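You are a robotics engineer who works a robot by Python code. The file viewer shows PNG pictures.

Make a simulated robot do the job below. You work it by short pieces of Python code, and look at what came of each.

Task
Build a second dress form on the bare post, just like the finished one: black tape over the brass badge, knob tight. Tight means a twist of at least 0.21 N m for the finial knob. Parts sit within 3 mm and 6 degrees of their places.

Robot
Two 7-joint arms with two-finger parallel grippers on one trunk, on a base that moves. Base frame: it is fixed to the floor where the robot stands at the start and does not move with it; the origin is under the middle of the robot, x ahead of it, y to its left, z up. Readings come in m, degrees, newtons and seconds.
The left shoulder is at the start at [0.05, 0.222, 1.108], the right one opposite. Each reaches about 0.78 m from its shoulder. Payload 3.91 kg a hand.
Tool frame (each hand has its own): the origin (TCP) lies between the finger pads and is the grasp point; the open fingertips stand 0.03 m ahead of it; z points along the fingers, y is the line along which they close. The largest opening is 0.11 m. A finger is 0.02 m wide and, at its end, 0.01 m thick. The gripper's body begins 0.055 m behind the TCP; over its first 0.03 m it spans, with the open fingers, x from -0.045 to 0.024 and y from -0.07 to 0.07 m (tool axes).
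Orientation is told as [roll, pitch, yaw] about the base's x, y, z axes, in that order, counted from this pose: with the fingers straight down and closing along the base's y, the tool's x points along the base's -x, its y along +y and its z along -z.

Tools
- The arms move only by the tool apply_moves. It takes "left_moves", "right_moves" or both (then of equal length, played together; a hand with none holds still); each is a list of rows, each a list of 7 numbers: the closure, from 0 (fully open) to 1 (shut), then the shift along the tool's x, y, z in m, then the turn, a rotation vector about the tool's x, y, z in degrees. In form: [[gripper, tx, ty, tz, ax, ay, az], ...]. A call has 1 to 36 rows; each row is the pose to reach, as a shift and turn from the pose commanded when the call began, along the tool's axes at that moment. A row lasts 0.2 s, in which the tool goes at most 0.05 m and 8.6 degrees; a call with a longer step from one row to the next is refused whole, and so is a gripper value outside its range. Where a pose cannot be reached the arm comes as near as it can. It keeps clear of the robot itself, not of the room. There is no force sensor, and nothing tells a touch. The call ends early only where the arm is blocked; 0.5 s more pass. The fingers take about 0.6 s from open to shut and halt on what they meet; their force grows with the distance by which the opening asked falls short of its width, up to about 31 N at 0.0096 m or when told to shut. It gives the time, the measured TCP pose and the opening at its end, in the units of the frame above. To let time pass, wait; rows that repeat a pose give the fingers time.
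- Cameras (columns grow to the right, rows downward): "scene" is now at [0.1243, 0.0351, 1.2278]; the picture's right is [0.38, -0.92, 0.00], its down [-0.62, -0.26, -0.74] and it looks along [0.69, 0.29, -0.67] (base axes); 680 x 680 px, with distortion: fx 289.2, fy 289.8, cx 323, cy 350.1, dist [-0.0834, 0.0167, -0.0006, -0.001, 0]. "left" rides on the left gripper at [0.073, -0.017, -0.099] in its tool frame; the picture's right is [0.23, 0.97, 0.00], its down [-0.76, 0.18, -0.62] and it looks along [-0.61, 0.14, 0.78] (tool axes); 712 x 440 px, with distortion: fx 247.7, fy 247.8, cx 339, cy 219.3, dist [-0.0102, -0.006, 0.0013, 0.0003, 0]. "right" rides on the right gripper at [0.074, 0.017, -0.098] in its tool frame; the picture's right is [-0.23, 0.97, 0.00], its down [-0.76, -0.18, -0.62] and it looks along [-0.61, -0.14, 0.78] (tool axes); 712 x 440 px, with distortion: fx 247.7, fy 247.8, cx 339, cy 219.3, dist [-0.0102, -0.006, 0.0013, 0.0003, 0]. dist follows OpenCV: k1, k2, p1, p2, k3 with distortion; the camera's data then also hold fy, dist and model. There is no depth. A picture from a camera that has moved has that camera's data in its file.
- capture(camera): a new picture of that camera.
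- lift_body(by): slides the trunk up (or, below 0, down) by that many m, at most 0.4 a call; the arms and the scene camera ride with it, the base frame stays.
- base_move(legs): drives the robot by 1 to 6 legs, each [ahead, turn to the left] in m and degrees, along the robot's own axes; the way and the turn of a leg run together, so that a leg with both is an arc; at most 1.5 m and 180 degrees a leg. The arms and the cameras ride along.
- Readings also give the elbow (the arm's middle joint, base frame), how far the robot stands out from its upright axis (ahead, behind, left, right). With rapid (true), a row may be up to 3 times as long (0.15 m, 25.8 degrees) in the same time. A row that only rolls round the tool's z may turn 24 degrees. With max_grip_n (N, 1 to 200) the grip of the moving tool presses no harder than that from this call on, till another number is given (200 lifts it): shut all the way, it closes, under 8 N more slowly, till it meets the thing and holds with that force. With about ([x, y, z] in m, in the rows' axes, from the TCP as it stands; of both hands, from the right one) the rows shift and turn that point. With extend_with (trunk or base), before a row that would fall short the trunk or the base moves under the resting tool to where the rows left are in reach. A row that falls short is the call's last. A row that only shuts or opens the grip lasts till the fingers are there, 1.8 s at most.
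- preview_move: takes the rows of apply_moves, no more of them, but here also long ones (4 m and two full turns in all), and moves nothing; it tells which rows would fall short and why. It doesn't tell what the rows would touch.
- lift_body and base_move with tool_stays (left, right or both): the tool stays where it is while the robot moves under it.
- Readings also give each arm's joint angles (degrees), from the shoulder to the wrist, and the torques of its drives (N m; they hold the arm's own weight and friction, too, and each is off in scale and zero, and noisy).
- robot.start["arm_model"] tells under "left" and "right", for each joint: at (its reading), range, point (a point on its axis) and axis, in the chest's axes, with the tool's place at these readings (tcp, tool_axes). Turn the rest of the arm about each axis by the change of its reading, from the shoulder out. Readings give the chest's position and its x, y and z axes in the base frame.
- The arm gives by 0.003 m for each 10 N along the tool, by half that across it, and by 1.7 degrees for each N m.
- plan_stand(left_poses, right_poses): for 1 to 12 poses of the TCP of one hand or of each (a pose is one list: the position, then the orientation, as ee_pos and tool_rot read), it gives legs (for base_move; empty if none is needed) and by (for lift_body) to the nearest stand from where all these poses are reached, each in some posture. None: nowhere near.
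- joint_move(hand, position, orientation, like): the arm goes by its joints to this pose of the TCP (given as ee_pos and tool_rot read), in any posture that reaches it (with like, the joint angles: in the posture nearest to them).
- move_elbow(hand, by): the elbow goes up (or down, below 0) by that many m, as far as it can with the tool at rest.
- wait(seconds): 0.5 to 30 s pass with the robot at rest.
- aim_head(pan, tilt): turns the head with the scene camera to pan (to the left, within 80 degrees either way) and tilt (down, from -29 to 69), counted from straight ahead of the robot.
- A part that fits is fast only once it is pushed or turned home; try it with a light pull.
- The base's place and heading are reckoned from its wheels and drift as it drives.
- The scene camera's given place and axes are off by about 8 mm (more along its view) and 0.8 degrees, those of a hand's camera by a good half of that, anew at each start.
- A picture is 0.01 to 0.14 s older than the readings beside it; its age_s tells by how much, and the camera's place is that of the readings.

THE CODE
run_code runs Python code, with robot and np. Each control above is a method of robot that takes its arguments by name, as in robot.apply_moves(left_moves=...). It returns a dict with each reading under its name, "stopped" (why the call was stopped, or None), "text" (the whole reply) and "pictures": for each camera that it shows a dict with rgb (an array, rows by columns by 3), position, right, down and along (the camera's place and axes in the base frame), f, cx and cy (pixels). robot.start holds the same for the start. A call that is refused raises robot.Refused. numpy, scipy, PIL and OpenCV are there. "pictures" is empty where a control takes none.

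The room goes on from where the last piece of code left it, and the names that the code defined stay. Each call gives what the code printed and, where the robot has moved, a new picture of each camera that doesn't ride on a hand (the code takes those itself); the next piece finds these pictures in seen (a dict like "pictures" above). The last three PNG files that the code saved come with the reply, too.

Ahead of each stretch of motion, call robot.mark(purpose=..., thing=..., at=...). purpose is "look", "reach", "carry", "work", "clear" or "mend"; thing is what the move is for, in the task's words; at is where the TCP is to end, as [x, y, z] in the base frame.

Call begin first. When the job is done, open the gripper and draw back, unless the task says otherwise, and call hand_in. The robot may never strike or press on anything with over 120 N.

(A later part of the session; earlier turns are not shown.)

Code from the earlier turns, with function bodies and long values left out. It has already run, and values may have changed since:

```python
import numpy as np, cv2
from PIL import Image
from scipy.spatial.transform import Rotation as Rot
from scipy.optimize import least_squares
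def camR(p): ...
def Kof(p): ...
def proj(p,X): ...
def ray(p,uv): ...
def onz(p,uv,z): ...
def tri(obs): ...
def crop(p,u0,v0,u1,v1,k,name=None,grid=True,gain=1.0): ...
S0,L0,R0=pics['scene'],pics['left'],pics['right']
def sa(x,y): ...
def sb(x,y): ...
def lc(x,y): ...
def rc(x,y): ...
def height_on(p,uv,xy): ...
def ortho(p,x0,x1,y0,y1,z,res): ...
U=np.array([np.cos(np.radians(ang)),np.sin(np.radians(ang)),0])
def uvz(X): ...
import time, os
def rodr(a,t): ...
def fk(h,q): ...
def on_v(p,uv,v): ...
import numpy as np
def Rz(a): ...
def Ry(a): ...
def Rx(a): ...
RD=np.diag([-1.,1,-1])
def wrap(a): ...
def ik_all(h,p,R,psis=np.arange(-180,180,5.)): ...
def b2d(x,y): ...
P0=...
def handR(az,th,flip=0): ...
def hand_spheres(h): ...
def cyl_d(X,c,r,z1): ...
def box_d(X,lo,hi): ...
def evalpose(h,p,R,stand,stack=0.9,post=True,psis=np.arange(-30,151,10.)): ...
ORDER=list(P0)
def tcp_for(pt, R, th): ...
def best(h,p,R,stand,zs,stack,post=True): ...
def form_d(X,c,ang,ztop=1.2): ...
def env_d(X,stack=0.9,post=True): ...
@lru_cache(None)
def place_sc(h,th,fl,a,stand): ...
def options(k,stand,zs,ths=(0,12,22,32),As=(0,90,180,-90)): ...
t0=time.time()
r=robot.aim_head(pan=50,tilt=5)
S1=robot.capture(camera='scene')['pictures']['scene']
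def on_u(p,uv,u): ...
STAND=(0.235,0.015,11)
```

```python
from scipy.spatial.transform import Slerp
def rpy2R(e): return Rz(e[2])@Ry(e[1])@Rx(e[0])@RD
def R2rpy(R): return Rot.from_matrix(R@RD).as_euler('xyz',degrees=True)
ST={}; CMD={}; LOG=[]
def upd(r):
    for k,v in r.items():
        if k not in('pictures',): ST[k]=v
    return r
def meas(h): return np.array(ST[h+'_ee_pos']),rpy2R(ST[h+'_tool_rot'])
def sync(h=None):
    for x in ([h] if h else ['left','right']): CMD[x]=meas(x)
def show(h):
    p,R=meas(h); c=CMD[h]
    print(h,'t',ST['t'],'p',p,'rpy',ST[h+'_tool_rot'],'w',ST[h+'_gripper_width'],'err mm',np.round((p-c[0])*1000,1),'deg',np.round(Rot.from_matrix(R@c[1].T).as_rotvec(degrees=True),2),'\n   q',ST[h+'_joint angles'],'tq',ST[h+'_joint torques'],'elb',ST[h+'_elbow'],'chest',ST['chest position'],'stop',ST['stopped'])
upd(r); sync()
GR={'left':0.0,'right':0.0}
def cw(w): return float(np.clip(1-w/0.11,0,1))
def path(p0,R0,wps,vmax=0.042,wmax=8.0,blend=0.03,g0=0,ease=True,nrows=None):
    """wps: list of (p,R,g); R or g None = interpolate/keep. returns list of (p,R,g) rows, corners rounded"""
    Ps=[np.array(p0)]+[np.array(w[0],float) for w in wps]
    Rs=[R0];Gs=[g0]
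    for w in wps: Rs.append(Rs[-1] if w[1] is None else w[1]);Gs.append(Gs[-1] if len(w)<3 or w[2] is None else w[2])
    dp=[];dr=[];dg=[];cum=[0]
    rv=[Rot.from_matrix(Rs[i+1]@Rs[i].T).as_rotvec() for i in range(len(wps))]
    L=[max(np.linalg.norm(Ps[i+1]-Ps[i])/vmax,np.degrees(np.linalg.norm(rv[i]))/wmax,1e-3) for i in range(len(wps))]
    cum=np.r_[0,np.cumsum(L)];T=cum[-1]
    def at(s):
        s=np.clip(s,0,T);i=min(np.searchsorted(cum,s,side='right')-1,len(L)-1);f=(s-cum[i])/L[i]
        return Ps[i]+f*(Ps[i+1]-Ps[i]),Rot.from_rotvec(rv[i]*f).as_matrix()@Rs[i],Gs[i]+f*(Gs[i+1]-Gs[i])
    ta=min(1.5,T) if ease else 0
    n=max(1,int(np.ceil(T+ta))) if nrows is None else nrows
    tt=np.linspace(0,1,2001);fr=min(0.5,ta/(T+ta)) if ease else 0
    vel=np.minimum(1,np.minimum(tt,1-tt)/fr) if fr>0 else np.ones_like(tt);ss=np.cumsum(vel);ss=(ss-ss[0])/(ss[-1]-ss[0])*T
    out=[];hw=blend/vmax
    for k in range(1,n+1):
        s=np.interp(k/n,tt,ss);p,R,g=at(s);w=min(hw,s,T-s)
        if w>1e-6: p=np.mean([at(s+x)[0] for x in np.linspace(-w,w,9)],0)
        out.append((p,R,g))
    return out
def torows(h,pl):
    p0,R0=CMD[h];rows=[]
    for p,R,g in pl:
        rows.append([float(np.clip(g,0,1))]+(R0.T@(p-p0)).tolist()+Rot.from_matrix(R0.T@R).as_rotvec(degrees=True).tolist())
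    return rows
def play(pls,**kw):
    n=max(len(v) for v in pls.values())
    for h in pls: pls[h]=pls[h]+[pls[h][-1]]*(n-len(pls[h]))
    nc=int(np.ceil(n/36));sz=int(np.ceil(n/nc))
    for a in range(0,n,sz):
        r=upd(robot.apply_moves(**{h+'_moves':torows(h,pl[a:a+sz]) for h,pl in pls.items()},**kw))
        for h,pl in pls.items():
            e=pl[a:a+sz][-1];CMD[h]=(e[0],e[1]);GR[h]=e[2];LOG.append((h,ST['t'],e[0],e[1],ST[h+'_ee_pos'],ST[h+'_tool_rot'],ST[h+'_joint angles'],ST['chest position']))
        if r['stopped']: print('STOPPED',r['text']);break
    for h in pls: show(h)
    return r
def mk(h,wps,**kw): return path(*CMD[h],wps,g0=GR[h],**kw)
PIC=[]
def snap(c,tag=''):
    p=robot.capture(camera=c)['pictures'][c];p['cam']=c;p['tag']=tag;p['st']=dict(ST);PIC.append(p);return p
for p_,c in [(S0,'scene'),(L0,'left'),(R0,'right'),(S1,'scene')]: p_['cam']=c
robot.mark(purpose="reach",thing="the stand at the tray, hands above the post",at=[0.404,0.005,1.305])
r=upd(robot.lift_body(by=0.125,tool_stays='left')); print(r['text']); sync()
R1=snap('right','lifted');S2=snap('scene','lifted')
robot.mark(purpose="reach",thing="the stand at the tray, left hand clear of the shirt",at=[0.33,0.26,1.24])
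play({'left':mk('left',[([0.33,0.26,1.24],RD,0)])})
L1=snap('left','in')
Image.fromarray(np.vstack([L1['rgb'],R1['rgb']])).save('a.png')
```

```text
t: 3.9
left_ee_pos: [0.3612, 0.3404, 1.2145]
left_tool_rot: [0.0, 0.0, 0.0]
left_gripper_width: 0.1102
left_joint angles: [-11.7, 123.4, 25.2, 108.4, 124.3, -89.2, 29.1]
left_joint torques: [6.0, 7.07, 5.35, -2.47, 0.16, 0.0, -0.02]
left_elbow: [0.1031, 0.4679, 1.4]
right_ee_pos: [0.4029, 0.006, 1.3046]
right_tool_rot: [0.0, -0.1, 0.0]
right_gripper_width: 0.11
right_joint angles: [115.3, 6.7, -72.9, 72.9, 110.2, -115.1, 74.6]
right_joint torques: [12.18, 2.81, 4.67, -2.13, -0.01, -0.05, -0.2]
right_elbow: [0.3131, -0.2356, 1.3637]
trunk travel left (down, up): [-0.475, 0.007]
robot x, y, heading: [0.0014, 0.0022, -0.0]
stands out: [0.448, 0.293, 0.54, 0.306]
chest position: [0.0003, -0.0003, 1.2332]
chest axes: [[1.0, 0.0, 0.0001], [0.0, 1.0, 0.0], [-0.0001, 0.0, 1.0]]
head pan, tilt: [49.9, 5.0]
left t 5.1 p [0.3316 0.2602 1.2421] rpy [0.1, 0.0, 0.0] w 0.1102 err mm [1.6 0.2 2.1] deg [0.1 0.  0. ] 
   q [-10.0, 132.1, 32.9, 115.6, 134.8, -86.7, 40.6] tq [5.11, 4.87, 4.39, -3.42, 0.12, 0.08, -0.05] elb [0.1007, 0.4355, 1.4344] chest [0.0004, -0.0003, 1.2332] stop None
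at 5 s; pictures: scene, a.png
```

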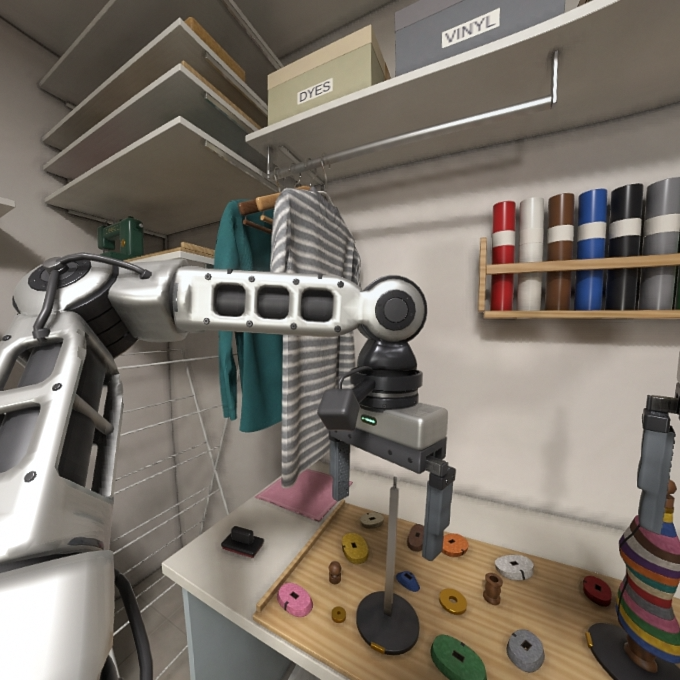

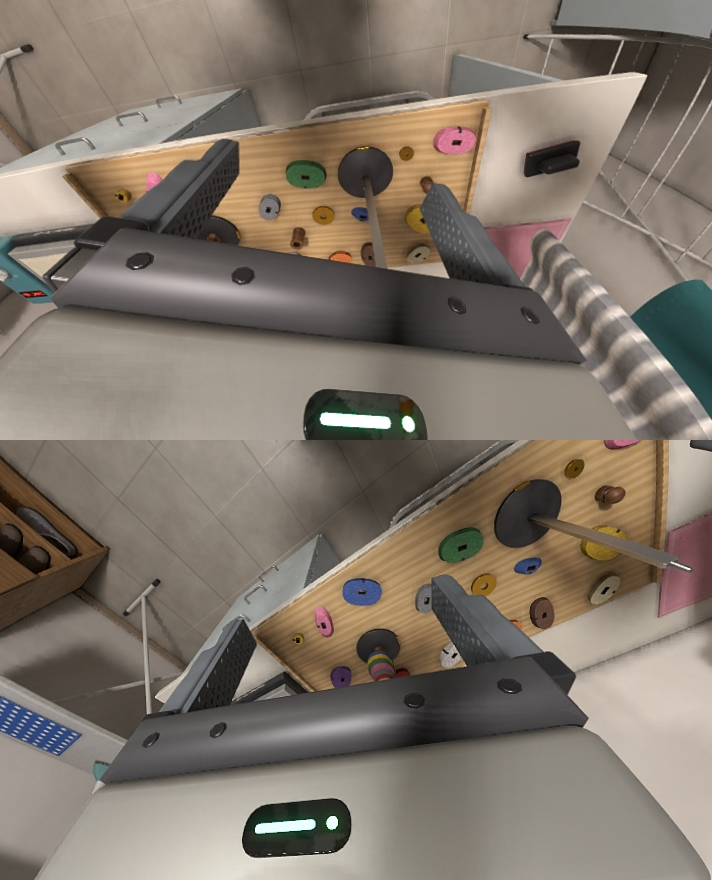

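```python
for a,b in [((180,67),(179,117)),((12,161),(15,203)),((246,96),(246,137)),((181,198),(182,245))]:
    X,e=tri([(S1,a),(S2,b)]);print(uvz(X),e)
print('rack foot',uvz(onz(L1,[(527,37),(556,22)],0.01)))
print('post tip',tri([(S0,(215.3,157)),(S1,(397.8,404)),(S2,(395,478)),(R1,(689,130))]))
```

```text
[[0.5816 0.6907 1.9312]] [array([-0.5, -0.2]), array([0.5, 0.1])]
[[0.4112 1.2809 1.7985]] [array([0.2, 0.1]), array([-0.2, -0. ])]
[[0.7854 0.6627 1.9812]] [array([0., 0.]), array([-0., -0.])]
[[0.6246 0.7447 1.6331]] [array([0.2, 0. ]), array([-0.2, -0. ])]
rack foot [[0.4781 0.9484 0.01  ]
 [0.4356 1.0589 0.01  ]]
post tip (array([0.4796, 0.339 , 1.1705]), [array([-0.2,  1.4]), array([ 0.3, -0.8]), array([0.4, 0. ]), array([ 0.8, -0.4])])
at 5 s; pictures: none, as the robot has not moved
```

```python
robot.mark(purpose="reach",thing="the stand at the tray",at=[0.554,0.317,1.305])
r=upd(robot.base_move(legs=[[0,16.6],[0.2337,15.4]])); print(r['text'])
robot.mark(purpose="look",thing="the parts on the tray",at=[0.554,0.317,1.305])
r=upd(robot.aim_head(pan=-8,tilt=50)); print(r['text']); sync()
S3=snap('scene','stand');L2=snap('left','stand');R2=snap('right','stand')
Image.fromarray(np.vstack([L2['rgb'],R2['rgb']])).resize((1424,1760),Image.LANCZOS).save('a.png')
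```

```text
t: 8.1
left_ee_pos: [0.3564, 0.4856, 1.2411]
left_tool_rot: [0.0, 0.0, 31.5]
left_gripper_width: 0.1102
left_joint angles: [-9.9, 131.9, 32.8, 115.6, 134.7, -86.8, 40.5]
left_joint torques: [5.45, 5.39, 4.64, -3.46, 0.09, 0.11, 0.0]
left_elbow: [0.0696, 0.5141, 1.4323]
right_ee_pos: [0.5511, 0.3078, 1.3043]
right_tool_rot: [0.0, 0.1, 31.5]
right_gripper_width: 0.11
right_joint angles: [115.3, 6.6, -72.8, 72.7, 110.2, -115.2, 74.6]
right_joint torques: [11.87, 2.75, 4.69, -2.04, 0.01, -0.01, -0.21]
right_elbow: [0.6046, 0.0523, 1.3651]
trunk travel left (down, up): [-0.475, 0.007]
robot x, y, heading: [0.211, 0.0877, 31.6]
stands out: [0.449, 0.293, 0.511, 0.305]
chest position: [0.2098, 0.0906, 1.2323]
chest axes: [[0.8531, 0.5217, -0.0004], [-0.5217, 0.8531, 0.0], [0.0004, 0.0002, 1.0]]
head pan, tilt: [49.9, 5.0]
t: 9.8
left_ee_pos: [0.3564, 0.4857, 1.2412]
left_tool_rot: [0.0, 0.0, 31.5]
left_gripper_width: 0.1102
left_joint angles: [-9.9, 131.9, 32.8, 115.6, 134.7, -86.8, 40.5]
left_joint torques: [5.52, 4.89, 4.63, -3.1, 0.07, 0.11, 0.03]
left_elbow: [0.0682, 0.5207, 1.4358]
right_ee_pos: [0.5512, 0.3079, 1.3045]
right_tool_rot: [0.0, 0.1, 31.5]
right_gripper_width: 0.11
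right_joint angles: [115.3, 6.6, -72.8, 72.7, 110.2, -115.2, 74.6]
right_joint torques: [12.25, 2.23, 4.68, -1.94, 0.0, -0.02, -0.19]
right_elbow: [0.6034, 0.0558, 1.3671]
trunk travel left (down, up): [-0.475, 0.007]
robot x, y, heading: [0.2115, 0.088, 31.7]
stands out: [0.448, 0.293, 0.511, 0.305]
chest position: [0.2099, 0.0907, 1.2324]
chest axes: [[0.853, 0.5219, 0.0], [-0.5219, 0.853, 0.0], [0.0, 0.0, 1.0]]
head pan, tilt: [-8.0, 50.0]
at 10 s; pictures: scene, a.png
```

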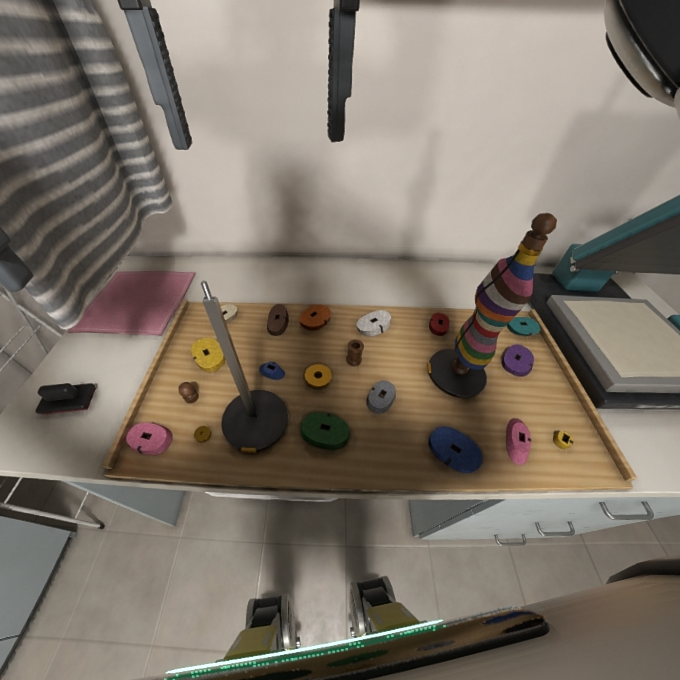

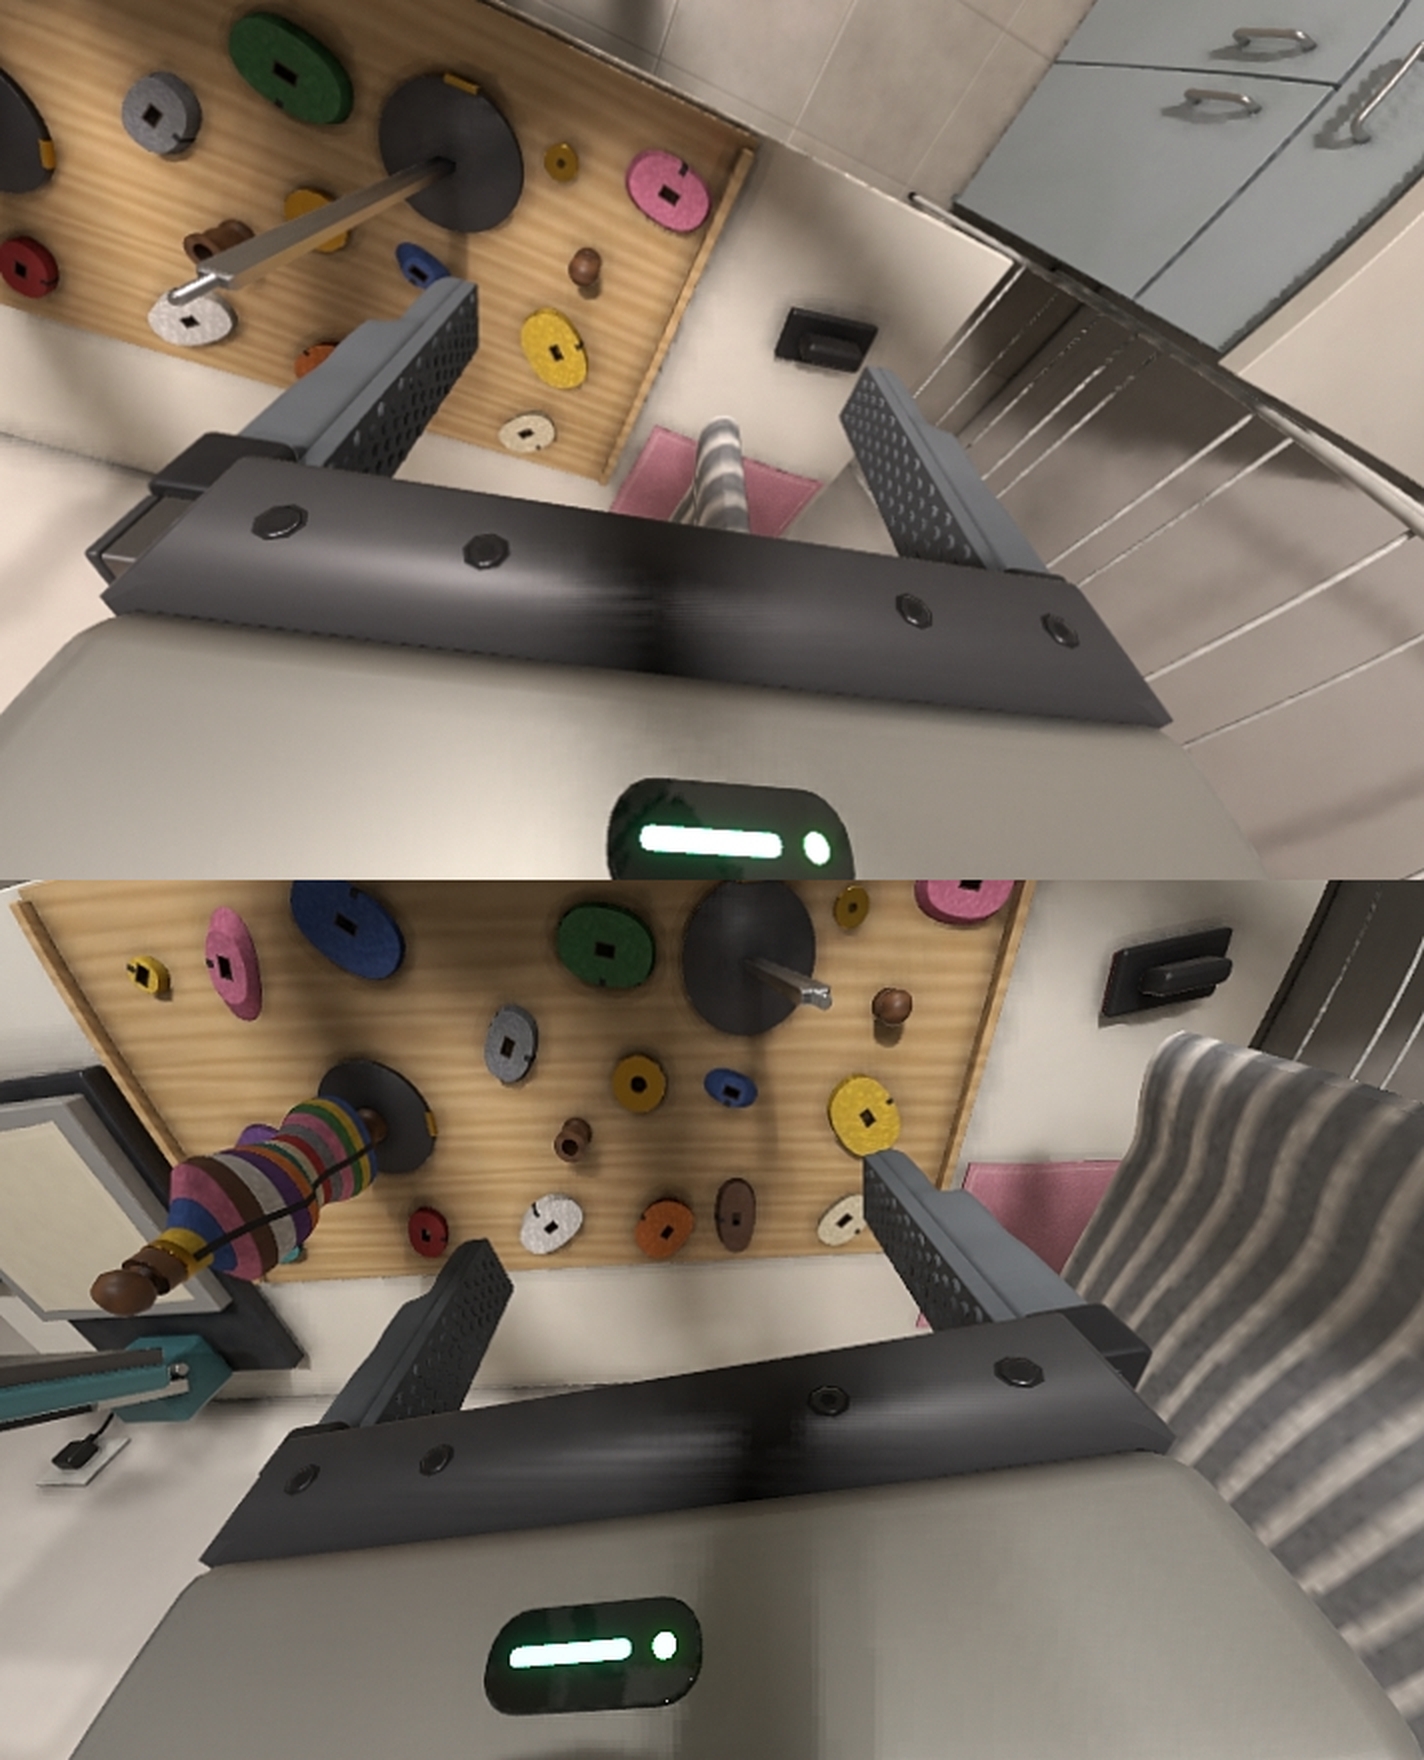

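```python
from scipy import ndimage as ndi
SL=['blueB','yelB','green','pinkB','gray','red','beige','teal','orange','purple','white','brown','pinkS','blueS','yelS']
PT={k:np.array([P0[k][0],P0[k][1],0.887]) for k in SL}
PT['washer']=np.array([0.61,0.284,0.879]);PT['cap']=np.array([0.425,0.416,0.88]);PT['spool']=np.array([0.668,0.232,0.917])
def patch(p,X,half=0.03,res=0.0003,R=None):
    n=int(half/res);s=(np.arange(2*n+1)-n)*res;A,B=np.meshgrid(-s,-s,indexing='ij') # row: -x, col: -y
    L=np.c_[A.ravel(),B.ravel(),np.zeros(A.size)]
    if R is not None: L=L@R.T
    uv=proj(p,X+L).astype(np.float32)
    return cv2.remap(p['rgb'],uv[:,0].reshape(A.shape),uv[:,1].reshape(A.shape),cv2.INTER_CUBIC)
def montage(ims,nc,name=None):
    h,w=ims[0].shape[:2];ims=list(ims)+[np.zeros_like(ims[0])]*((-len(ims))%nc)
    M=np.vstack([np.hstack(ims[i:i+nc]) for i in range(0,len(ims),nc)])
    if name: Image.fromarray(M).save(name)
    return M
def vis(p,X,m=6):
    Xc=(X-p['position'])@camR(p)
    if Xc[2]<0.02 or np.hypot(Xc[0],Xc[1])/Xc[2]>1.7: return False
    u,v=proj(p,X)[0];H,W=p['rgb'].shape[:2];return m<u<W-m and m<v<H-m
VW={'S0':S0,'S1':S1,'S2':S2,'S3':S3,'L0':L0,'L1':L1,'L2':L2,'R0':R0,'R1':R1,'R2':R2}
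ims=[]
for k in PT:
    for n,p in VW.items():
        im=patch(p,PT[k],0.024,0.0005) if vis(p,PT[k]) else np.zeros((97,97,3),np.uint8)
        im=np.ascontiguousarray(im);cv2.putText(im,n+k,(1,10),0,.35,(255,255,255),1);ims.append(im)
montage(ims,10,'a.png');print(len(ims))
```

```text
180
at 10 s; pictures: a.png
```

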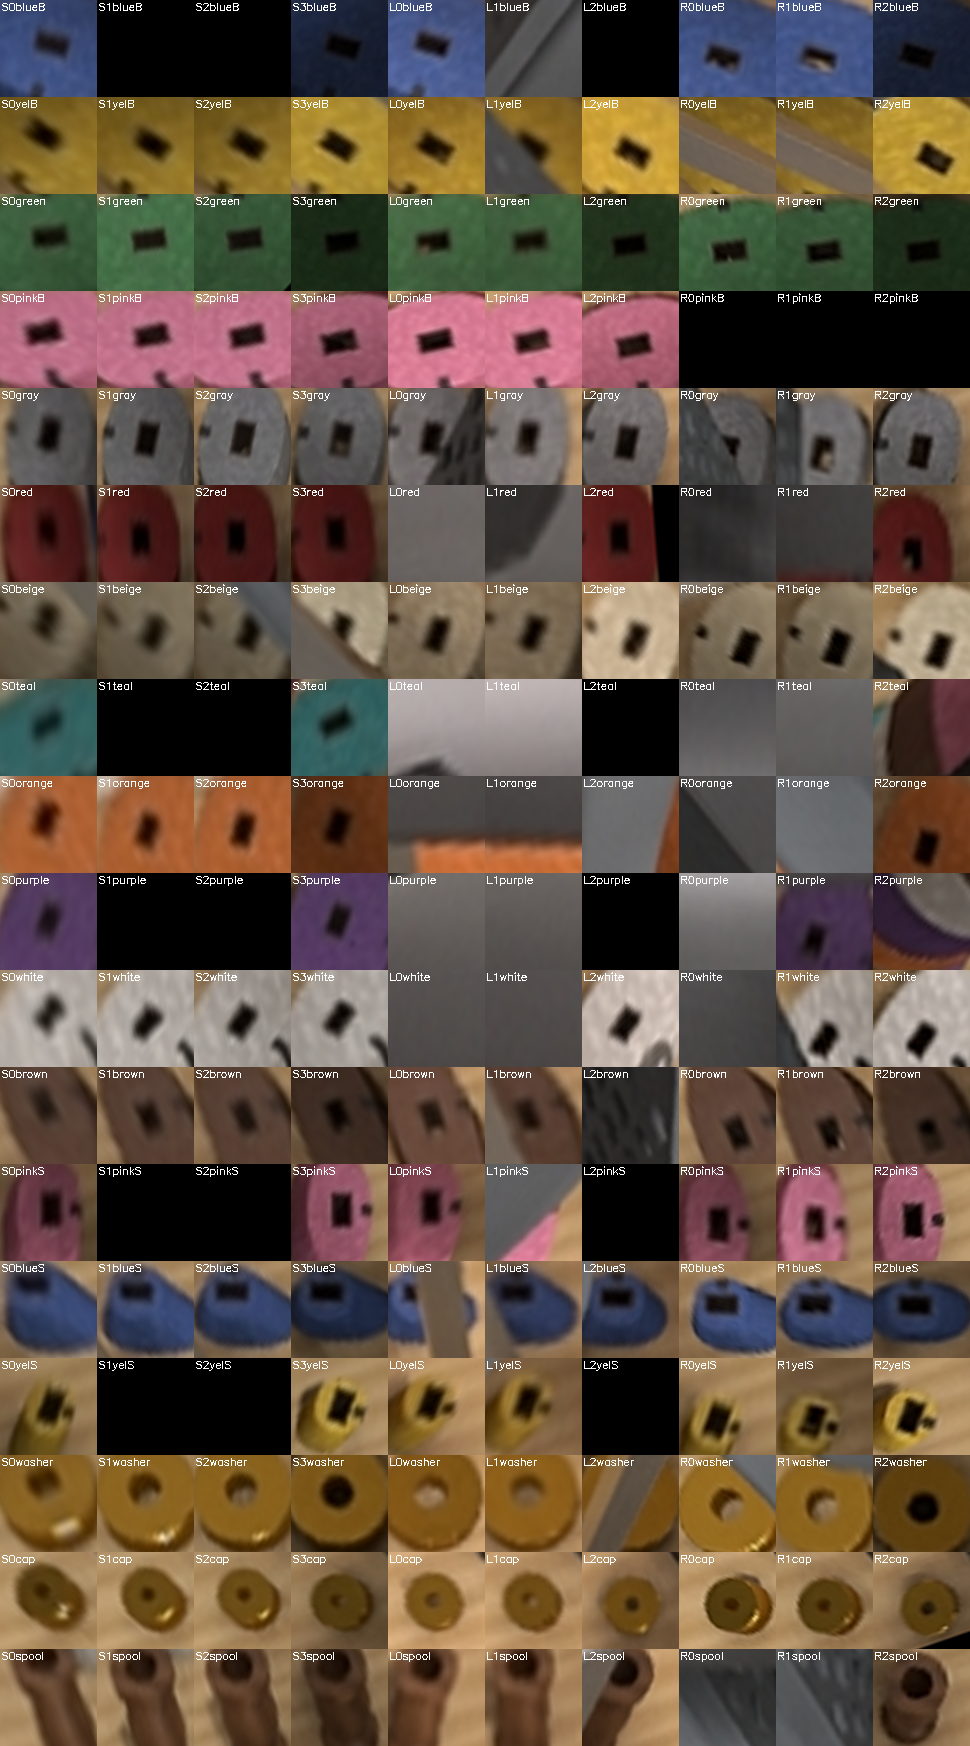

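```python
from scipy.special import ndtr
def plane_coords(p,X,R,half):
    c=proj(p,X+np.array([[a,b,0] for a in(-half,half) for b in(-half,half)])@R.T);H,W=p['rgb'].shape[:2]
    u0,v0=np.maximum(np.floor(c.min(0)).astype(int),0);u1,v1=np.minimum(np.ceil(c.max(0)).astype(int),[W-1,H-1])
    Ug,Vg=np.meshgrid(np.arange(u0,u1+1),np.arange(v0,v1+1));d=ray(p,np.c_[Ug.ravel(),Vg.ravel()])@R;o=(p['position']-X)@R
    t=-o[2]/d[:,2];L=o+d*t[:,None];a=L[:,0].reshape(Ug.shape);b=L[:,1].reshape(Ug.shape)
    return a,b,p['rgb'][v0:v1+1,u0:u1+1].astype(float)
def fit_rect(p,X,yaw,size=(0.0100,0.0160),free=False,search=0.008,R=np.eye(3),mar=0.0022,sig=0.7):
    """size: (along tape dir, across). returns X,yaw,size,contrast,rms"""
    a,b,I=plane_coords(p,X,R,0.014+search);G=I.max(2)
    ga=np.gradient(a);gb=np.gradient(b);J=np.array([[ga[0].mean(),ga[1].mean()],[gb[0].mean(),gb[1].mean()]]);px=np.sqrt(abs(np.linalg.det(J)))
    def loc(x,a,b):
        c,s=np.cos(x[2]),np.sin(x[2]);return c*(a-x[0])+s*(b-x[1]),-s*(a-x[0])+c*(b-x[1]),np.linalg.norm(np.array([c,s])@J),np.linalg.norm(np.array([-s,c])@J)
    def cov(x,a,b,sz):
        e,f,g1,g2=loc(x,a,b);return (ndtr((sz[0]/2-e)/(sig*g1))-ndtr((-sz[0]/2-e)/(sig*g1)))*(ndtr((sz[1]/2-f)/(sig*g2))-ndtr((-sz[1]/2-f)/(sig*g2)))
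    def msk(x,sz): e,f,g1,g2=loc(x,a,b);return (abs(e)<sz[0]/2+max(mar,1.6*g1))&(abs(f)<sz[1]/2+max(mar,1.6*g2))
    bb=(-9,None)
    for da in np.arange(-search,search+1e-6,0.001):
        for db in np.arange(-search,search+1e-6,0.001):
            x=[da,db,np.radians(yaw)];m=msk(x,size)
            if m.sum()<8: continue
            s=-np.corrcoef(cov(x,a[m],b[m],size),G[m])[0,1]
            if s>bb[0]: bb=(s,x)
    x=np.array(bb[1]);sz=np.array(size)
    for it in range(3):
        m=msk(x,sz);am,bm,g=a[m],b[m],G[m];C=cov(x,am,bm,sz);bg=np.median(g[C<0.2]);fg=np.percentile(g[C>0.6],30)
        def f(z):
            xx=[z[0]*1e-3,z[1]*1e-3,z[2]];s=z[7:9]*1e-3 if free else sz
            C=cov(xx,am,bm,s);return (z[3]+z[5]*(am-x[0])*100+z[6]*(bm-x[1])*100)*(1-C)+z[4]*C-g
        z0=np.r_[x[:2]*1e3,x[2],bg,fg,0,0,sz*1e3 if free else []]
        s=least_squares(f,z0,loss='soft_l1',f_scale=max(3,0.08*(bg-fg)));z=s.x;x=np.array([z[0]*1e-3,z[1]*1e-3,z[2]])
        if free: sz=z[7:9]*1e-3
    return X+R@np.array([x[0],x[1],0]),np.degrees(x[2]),sz,z[3]-z[4],np.sqrt(np.mean(s.fun**2))/max(z[3]-z[4],1)
BAD={('L1','blueB'),('L1','yelB'),('R0','yelB'),('R1','yelB'),('L0','gray'),('R0','gray'),('R1','gray'),('L0','red'),('L1','red'),('R0','red'),('R1','red'),('R2','red'),('S2','beige'),('S3','beige'),('L2','brown'),('L1','pinkS'),('L0','blueS'),('S0','blueS'),('R0','purple'),('R2','purple'),('R0','blueB'),('R1','blueB')}
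for k in ['teal','orange','purple','white']:
    for n in ['L0','L1','R0']: BAD.add((n,k))
BAD|={('R1','teal'),('R2','teal'),('R1','orange'),('L2','orange')}
PT['blueS']=np.array([0.594,0.372,0.887])
OBS=[]
for k in SL:
    out=[]
    for n,p in VW.items():
        if (n,k) in BAD or not vis(p,PT[k]): continue
        X,yaw,sz,con,rms=fit_rect(p,PT[k],P0[k][2],search=0.012)
        out.append(f'{n}:{yaw:.0f}/{rms:.2f}')
        if rms<0.16 and con>15: OBS.append((n,k,proj(p,X)[0],yaw))
    print(k,out)
for n,k in [('R2','white'),('L2','white'),('L2','yelB'),('L2','pinkB'),('R2','pinkS'),('L0','pinkB')]: print(fit_rect(VW[n],PT[k],P0[k][2],search=0.012,free=True))
```

```text
blueB ['S0:165/0.05', 'S3:164/0.06', 'L0:164/0.07', 'R2:165/0.07']
yelB ['S0:149/0.03', 'S1:148/0.04', 'S2:150/0.04', 'S3:148/0.04', 'L0:150/0.06', 'L2:150/0.07', 'R2:149/0.08']
green ['S0:6/0.07', 'S1:8/0.07', 'S2:8/0.08', 'S3:8/0.07', 'L0:7/0.13', 'L1:8/0.06', 'L2:8/0.07', 'R0:7/0.09', 'R1:8/0.09', 'R2:8/0.05']
pinkB ['S0:-171/0.06', 'S1:-169/0.05', 'S2:-167/0.05', 'S3:-168/0.07', 'L0:-167/0.07', 'L1:-168/0.06', 'L2:-167/0.05']
gray ['S0:80/0.05', 'S1:79/0.05', 'S2:79/0.07', 'S3:79/0.12', 'L1:80/0.05', 'L2:80/0.06', 'R2:79/0.08']
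red ['S0:-84/0.03', 'S1:-85/0.06', 'S2:-88/0.07', 'S3:-85/0.04', 'L2:-87/0.05']
beige ['S0:82/0.05', 'S1:76/0.05', 'L0:73/0.06', 'L1:70/0.06', 'L2:69/0.06', 'R0:69/0.07', 'R1:71/0.09', 'R2:70/0.06']
teal ['S0:-135/0.05', 'S3:-152/0.05']
orange ['S0:-100/0.04', 'S1:-102/0.04', 'S2:-103/0.03', 'S3:-108/0.04', 'R2:-105/0.04']
purple ['S0:-106/0.03', 'S3:-109/0.03', 'R1:-110/0.07']
white ['S0:-120/0.06', 'S1:-124/0.07', 'S2:-122/0.04', 'S3:-124/0.05', 'L2:-122/0.05', 'R1:-118/0.15', 'R2:-124/0.07']
brown ['S0:-65/0.04', 'S1:-69/0.06', 'S2:-68/0.05', 'S3:-68/0.07', 'L0:-70/0.08', 'L1:-66/0.07', 'R0:-68/0.06', 'R1:-73/0.14', 'R2:-69/0.14']
pinkS ['S0:-89/0.05', 'S3:-90/0.05', 'L0:-91/0.05', 'R0:-89/0.05', 'R1:-88/0.07', 'R2:-89/0.06']
blueS ['S1:-5/0.09', 'S2:-1/0.08', 'S3:-1/0.07', 'L1:1/0.10', 'L2:-1/0.08', 'R0:-3/0.07', 'R1:-2/0.07', 'R2:-1/0.07']
yelS ['S0:-110/0.10', 'S3:-109/0.06', 'L0:-111/0.10', 'L1:-110/0.08', 'R0:-110/0.12', 'R1:-110/0.17', 'R2:-110/0.08']
(array([0.7865, 0.2279, 0.887 ]), np.float64(-123.57078104321309), array([0.0093, 0.0164]), np.float64(196.21133149743764), np.float64(0.05979568893024586))
(array([0.794 , 0.2305, 0.887 ]), np.float64(-122.52537623537113), array([0.0098, 0.0162]), np.float64(182.56288097065382), np.float64(0.04419681565306108))
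(array([0.5664, 0.5156, 0.887 ]), np.float64(149.81309627756812), array([0.0093, 0.017 ]), np.float64(173.6579664445107), np.float64(0.0503474791628842))
(array([0.3769, 0.4952, 0.887 ]), np.float64(-167.4531048831634), array([0.0097, 0.0166]), np.float64(144.8977252470171), np.float64(0.035509992224355094))
(array([ 0.6229, -0.0839,  0.887 ]), np.float64(-89.23693576011776), array([0.0096, 0.0165]), np.float64(151.96097604332329), np.float64(0.04998049219652367))
(array([0.3792, 0.4976, 0.887 ]), np.float64(-167.19459733945035), array([0.0093, 0.0167]), np.float64(188.22922823394103), np.float64(0.03472454265688724))
at 10 s; pictures: none, as the robot has not moved
```

```python
GRP={n:('A' if n in('S0','S1','S2','L0','L1','R0','R1') else 'B') for n in VW}
CAL={c:np.zeros(6) for c in['scene','left','right']};GA=np.zeros(6);VD={}
def corr(p,cal=None,ga=None,vd=None):
    cal=CAL[p['cam']] if cal is None else cal
    R=camR(p);t=p['position']+R@cal[3:];R=R@Rot.from_rotvec(cal[:3]).as_matrix()
    if vd is not None: R=Rot.from_rotvec(vd[:3]).as_matrix()@R;t=t+vd[3:]
    if ga is not None: G=Rot.from_rotvec(ga[:3]).as_matrix();c=np.array([0.2,0.1,0]);t=G@(t-c)+c+ga[3:];R=G@R
    q=dict(p);q['position']=t;q['right'],q['down'],q['along']=R.T;return q
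def cv_(n): return corr(VW[n],None,GA if GRP[n]=='A' else None,VD.get(n))
XOBS=[('S0','tip',np.array([215.5,158.3]),0),('L2','tip',np.array([87.5,147.5]),0)]
PT['tip']=np.array([0.483,0.345,1.168])
def ba(obs,verbose=True,extra=None,sp=0.0004,sr=0.05):
    global GA
    ns=sorted({o[0] for o in obs});ks=sorted({o[1] for o in obs});cams=['scene','left','right']
    x0=np.r_[np.concatenate([CAL[c] for c in cams]),GA,np.concatenate([VD.get(n,np.zeros(6)) for n in ns]),np.concatenate([PT[k] for k in ks])]
    byv={n:[o for o in obs if o[0]==n] for n in ns};d=np.radians(1)
    idx={n:[ks.index(o[1]) for o in byv[n]] for n in ns};uv={n:np.array([o[2] for o in byv[n]]) for n in ns}
    def un(x): return dict(zip(cams,x[:18].reshape(3,6))),x[18:24],x[24:24+6*len(ns)].reshape(-1,6),x[24+6*len(ns):].reshape(-1,3)
    def f(x,parts=False):
        cal,ga,vd,P=un(x);r=[]
        for i,n in enumerate(ns):
            q=corr(VW[n],cal[VW[n]['cam']],ga if GRP[n]=='A' else None,vd[i]);r.append(((proj(q,P[idx[n]])-uv[n])/0.2).ravel())
        if parts: return r
        r.append(cal['scene']/np.r_[[.5*d]*3,.005,.005,.008])
        for c in cams[1:]: r.append(cal[c]/np.r_[[.3*d]*3,.003,.003,.004])
        r.append(ga/np.r_[.1*d,.1*d,1*d,.01,.01,.001]);r.append((vd/np.r_[[sr*d]*3,[sp]*3]).ravel())
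        if extra: r.append(extra(cal,dict(zip(ks,P))))
        return np.concatenate(r)
    s=least_squares(f,x0,loss='soft_l1',f_scale=2,x_scale=1e-3,max_nfev=30);cal,ga,vd,P=un(s.x)
    CAL.update(cal);GA=ga;VD.update(dict(zip(ns,vd)));PT.update(dict(zip(ks,P)))
    C=np.sqrt(np.diag(np.linalg.inv(s.jac.T@s.jac)));sc,_,_,sP=un(C)
    if verbose:
        for c in cams: print(c,'rot',np.degrees(cal[c][:3]).round(2),'t mm',(cal[c][3:]*1e3).round(1),'+-',np.degrees(sc[c][:3]).round(2),(sc[c][3:]*1e3).round(1))
        print('A',np.degrees(ga[:3]).round(2),(ga[3:]*1e3).round(1))
        print({n:round(float(np.sqrt(np.mean(r**2))*0.2),2) for n,r in zip(ns,f(s.x,True))})
        if verbose>1:
            for i,k in enumerate(ks): print(k,P[i],(sP[i]*1e3).round(1))
    return s
s=ba(OBS,2)
crop(S3,190,270,230,320,20,'a.png');crop(L2,70,110,150,165,14,'b.png');crop(R2,360,30,430,75,16,'c.png')
```

```text
scene rot [-0.12  0.25 -0.2 ] t mm [-5.1 -1.2  4.2] +- [0.11 0.11 0.07] [1.4 1.4 1.1]
left rot [ 0.16 -0.2   0.13] t mm [0.2 2.2 2.9] +- [0.14 0.11 0.09] [1.6 1.7 1.5]
right rot [-0.23 -0.   -0.06] t mm [ 1.3  4.9 -2.6] +- [0.13 0.12 0.08] [1.3 2.  1.3]
A [ 0.03 -0.    0.14] [-1.5 -0.5 -0.2]
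{'L0': 0.06, 'L1': 0.09, 'L2': 0.05, 'R0': 0.06, 'R1': 0.05, 'R2': 0.05, 'S0': 0.06, 'S1': 0.08, 'S2': 0.05, 'S3': 0.06}
beige [0.6769 0.5512 0.8891] [2.2 2.3 2.9]
blueB [0.565  0.0201 0.8872] [1.8 1.5 2.6]
blueS [0.5886 0.3749 0.8884] [1.8 1.7 2.7]
brown [0.7151 0.432  0.8888] [2.3 2.  2.9]
gray [0.6175 0.1602 0.8878] [1.9 1.5 2.6]
green [0.5164 0.2301 0.8879] [1.6 1.4 2.5]
orange [0.7565 0.3613 0.8885] [2.5 1.9 2.9]
pinkB [0.379  0.4955 0.8887] [1.4 1.9 2.6]
pinkS [ 0.6284 -0.0851  0.887 ] [2.1 1.8 2.6]
purple [ 0.8145 -0.0788  0.8867] [2.9 2.1 2.9]
red [0.8508 0.09   0.8876] [2.8 1.9 2.8]
teal [ 0.9293 -0.0937  0.8866] [3.9 2.3 3.2]
white [0.7938 0.2302 0.8879] [2.5 1.8 2.8]
yelB [0.5671 0.5149 0.8889] [1.8 2.1 2.8]
yelS [ 0.6559 -0.1603  0.8866] [2.2 2.  2.7]
at 10 s; pictures: a.png, b.png, c.png
```

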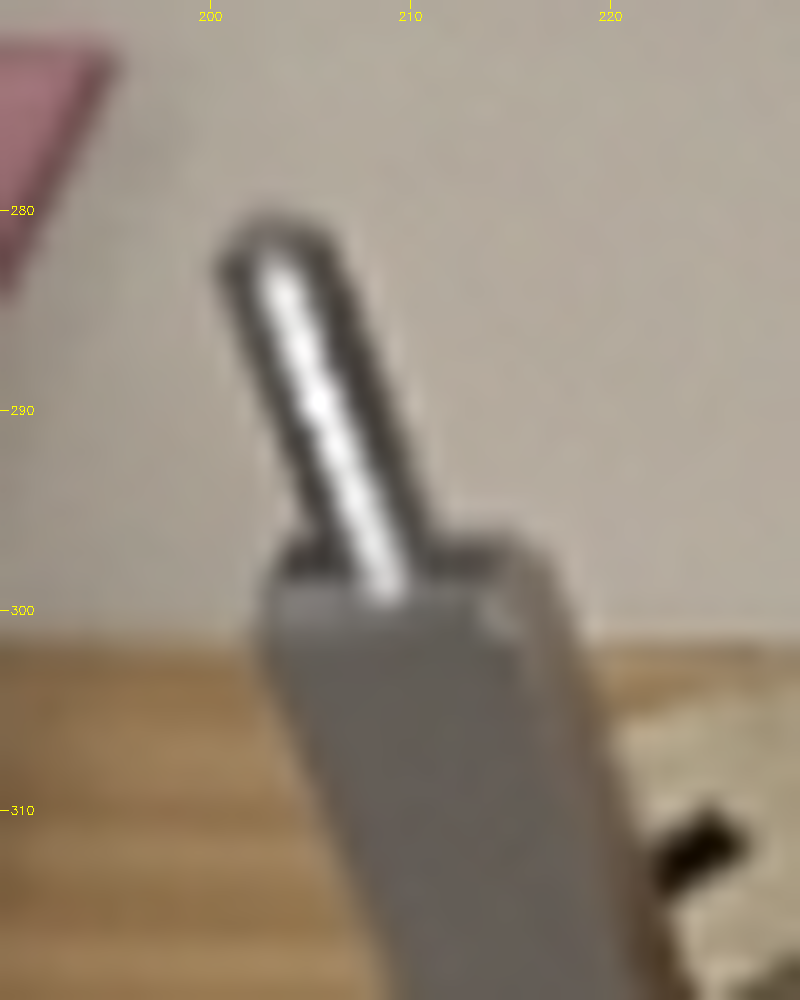

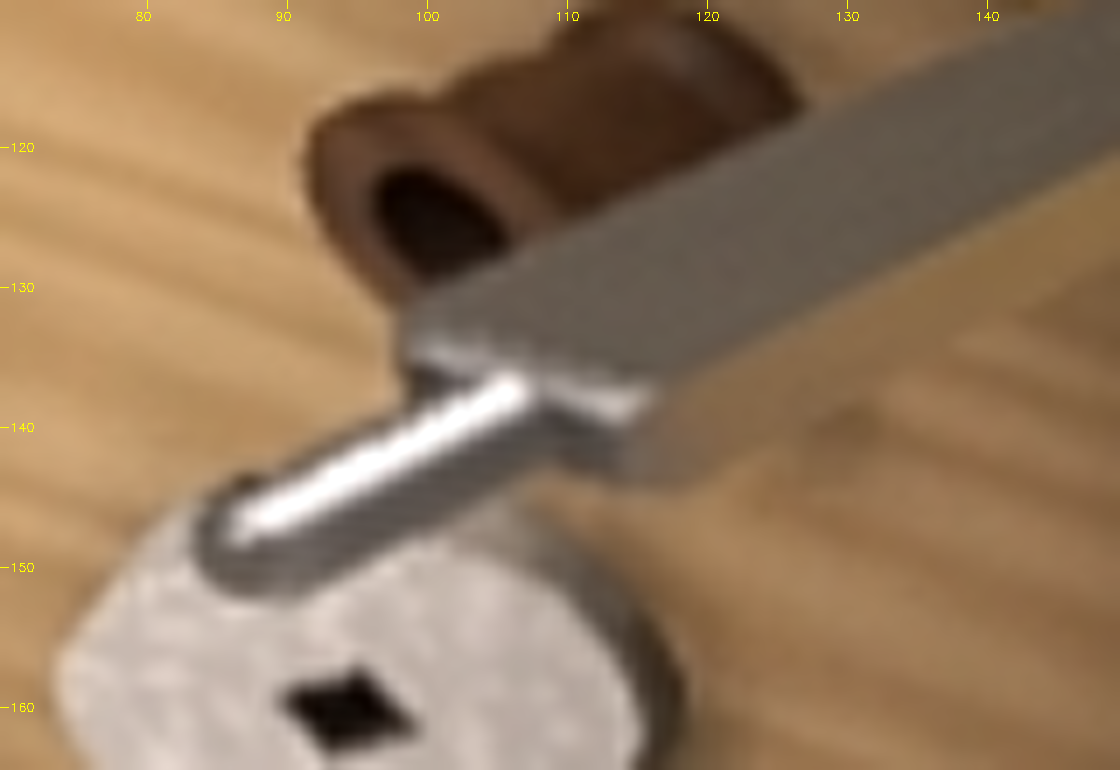

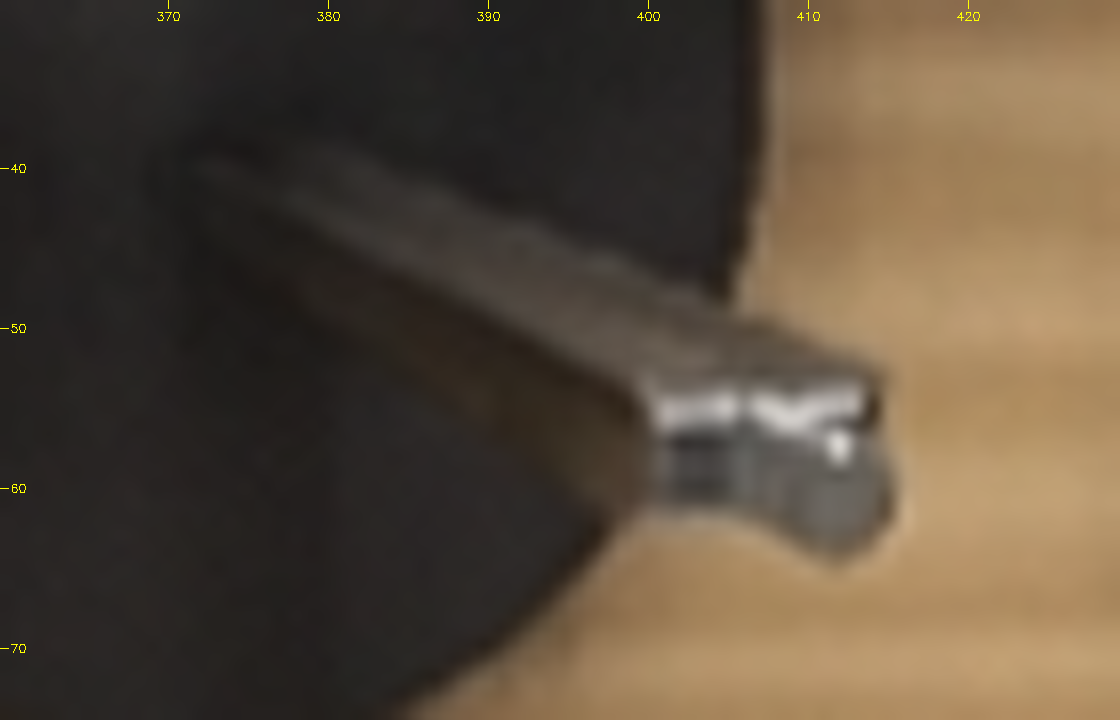

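```python
XOBS=[('S0','tip',np.array([215.4,158.8]),0),('L2','tip',np.array([87.9,148.0]),0),('S3','tip',np.array([203.5,283.2]),0),('R2','tip',np.array([411.7,60.6]),0)]
def flat(cal,P):
    z=np.array([P[k][2] for k in SL if k in P]);return (z-z.mean())/0.0003
s=ba(OBS+XOBS,2,flat)
def toolcam(p):
    h=p['cam'];st=p['st'];return np.array(st[h+'_ee_pos']),rpy2R(st[h+'_tool_rot'])
def overlay(q,pts,box,k,lines=(),gain=1.3,r=3):
    u0,v0,u1,v1=box;c=crop(q,u0,v0,u1,v1,k,gain=gain);f=lambda uv:(int((uv[0]-u0+.5)*k),int((uv[1]-v0+.5)*k))
    if len(pts):
        for uv in proj(q,pts): cv2.circle(c,f(uv),r,(255,0,0),1)
    for L in lines:
        uv=proj(q,L)
        for i in range(len(uv)-1): cv2.line(c,f(uv[i]),f(uv[i+1]),(0,255,0),1,cv2.LINE_AA)
    return c
ims=[]
for n,bs in [('L2',[(190,125,260,195),(405,170,475,240)]),('R2',[(200,165,270,235),(415,120,485,190)])]:
    p=VW[n];t,R=toolcam(p);w=0.0551
    Ls=[np.array([[0.01,s*w,-0.02],[0.01,s*w,0.03],[-0.01,s*w,0.03],[-0.01,s*w,-0.02]])@R.T+t for s in(-1,1)]+[np.array([[0.01,s*w,0.03],[0.01,s*(w+.01),0.03],[0.01,s*(w+.01),0.0]])@R.T+t for s in(-1,1)]
    for b in bs: ims.append(overlay(corr(p),[],b,10,Ls))
montage(ims,2,'a.png')
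```

```text
scene rot [-0.22  0.35 -0.2 ] t mm [-5.6 -1.2  4.5] +- [0.07 0.09 0.07] [1.3 1.4 1.1]
left rot [ 0.3  -0.3   0.17] t mm [0.4 2.6 3.6] +- [0.1  0.08 0.08] [1.6 1.4 1.4]
right rot [-0.27 -0.12 -0.03] t mm [ 1.3  3.7 -2.4] +- [0.11 0.09 0.08] [1.3 1.8 1.2]
A [-0.02 -0.04  0.16] [-0.9 -1.4 -0.1]
{'L0': 0.06, 'L1': 0.09, 'L2': 0.05, 'R0': 0.06, 'R1': 0.06, 'R2': 0.07, 'S0': 0.06, 'S1': 0.08, 'S2': 0.04, 'S3': 0.07}
beige [0.6773 0.5505 0.8873] [2.1 2.2 2.4]
blueB [0.5642 0.0193 0.8872] [1.8 1.4 2.4]
blueS [0.5885 0.374  0.8872] [1.8 1.6 2.4]
brown [0.7153 0.4311 0.8873] [2.2 1.9 2.4]
gray [0.617  0.1592 0.8873] [1.8 1.3 2.4]
green [0.5161 0.2293 0.8872] [1.6 1.3 2.4]
orange [0.7565 0.3602 0.8872] [2.3 1.7 2.4]
pinkB [0.3791 0.4951 0.8872] [1.3 1.8 2.4]
pinkS [ 0.6274 -0.0858  0.8873] [2.  1.6 2.4]
purple [ 0.813  -0.0797  0.8872] [2.6 1.8 2.4]
red [0.85   0.0887 0.8872] [2.6 1.6 2.4]
teal [ 0.9272 -0.0946  0.8872] [3.1 2.  2.4]
tip [0.4861 0.3494 1.1646] [1.5 1.4 1.7]
white [0.7933 0.229  0.8872] [2.4 1.6 2.4]
yelB [0.5673 0.5143 0.8873] [1.7 2.  2.4]
yelS [ 0.6546 -0.1609  0.8872] [2.1 1.9 2.4]
at 10 s; pictures: a.png
```

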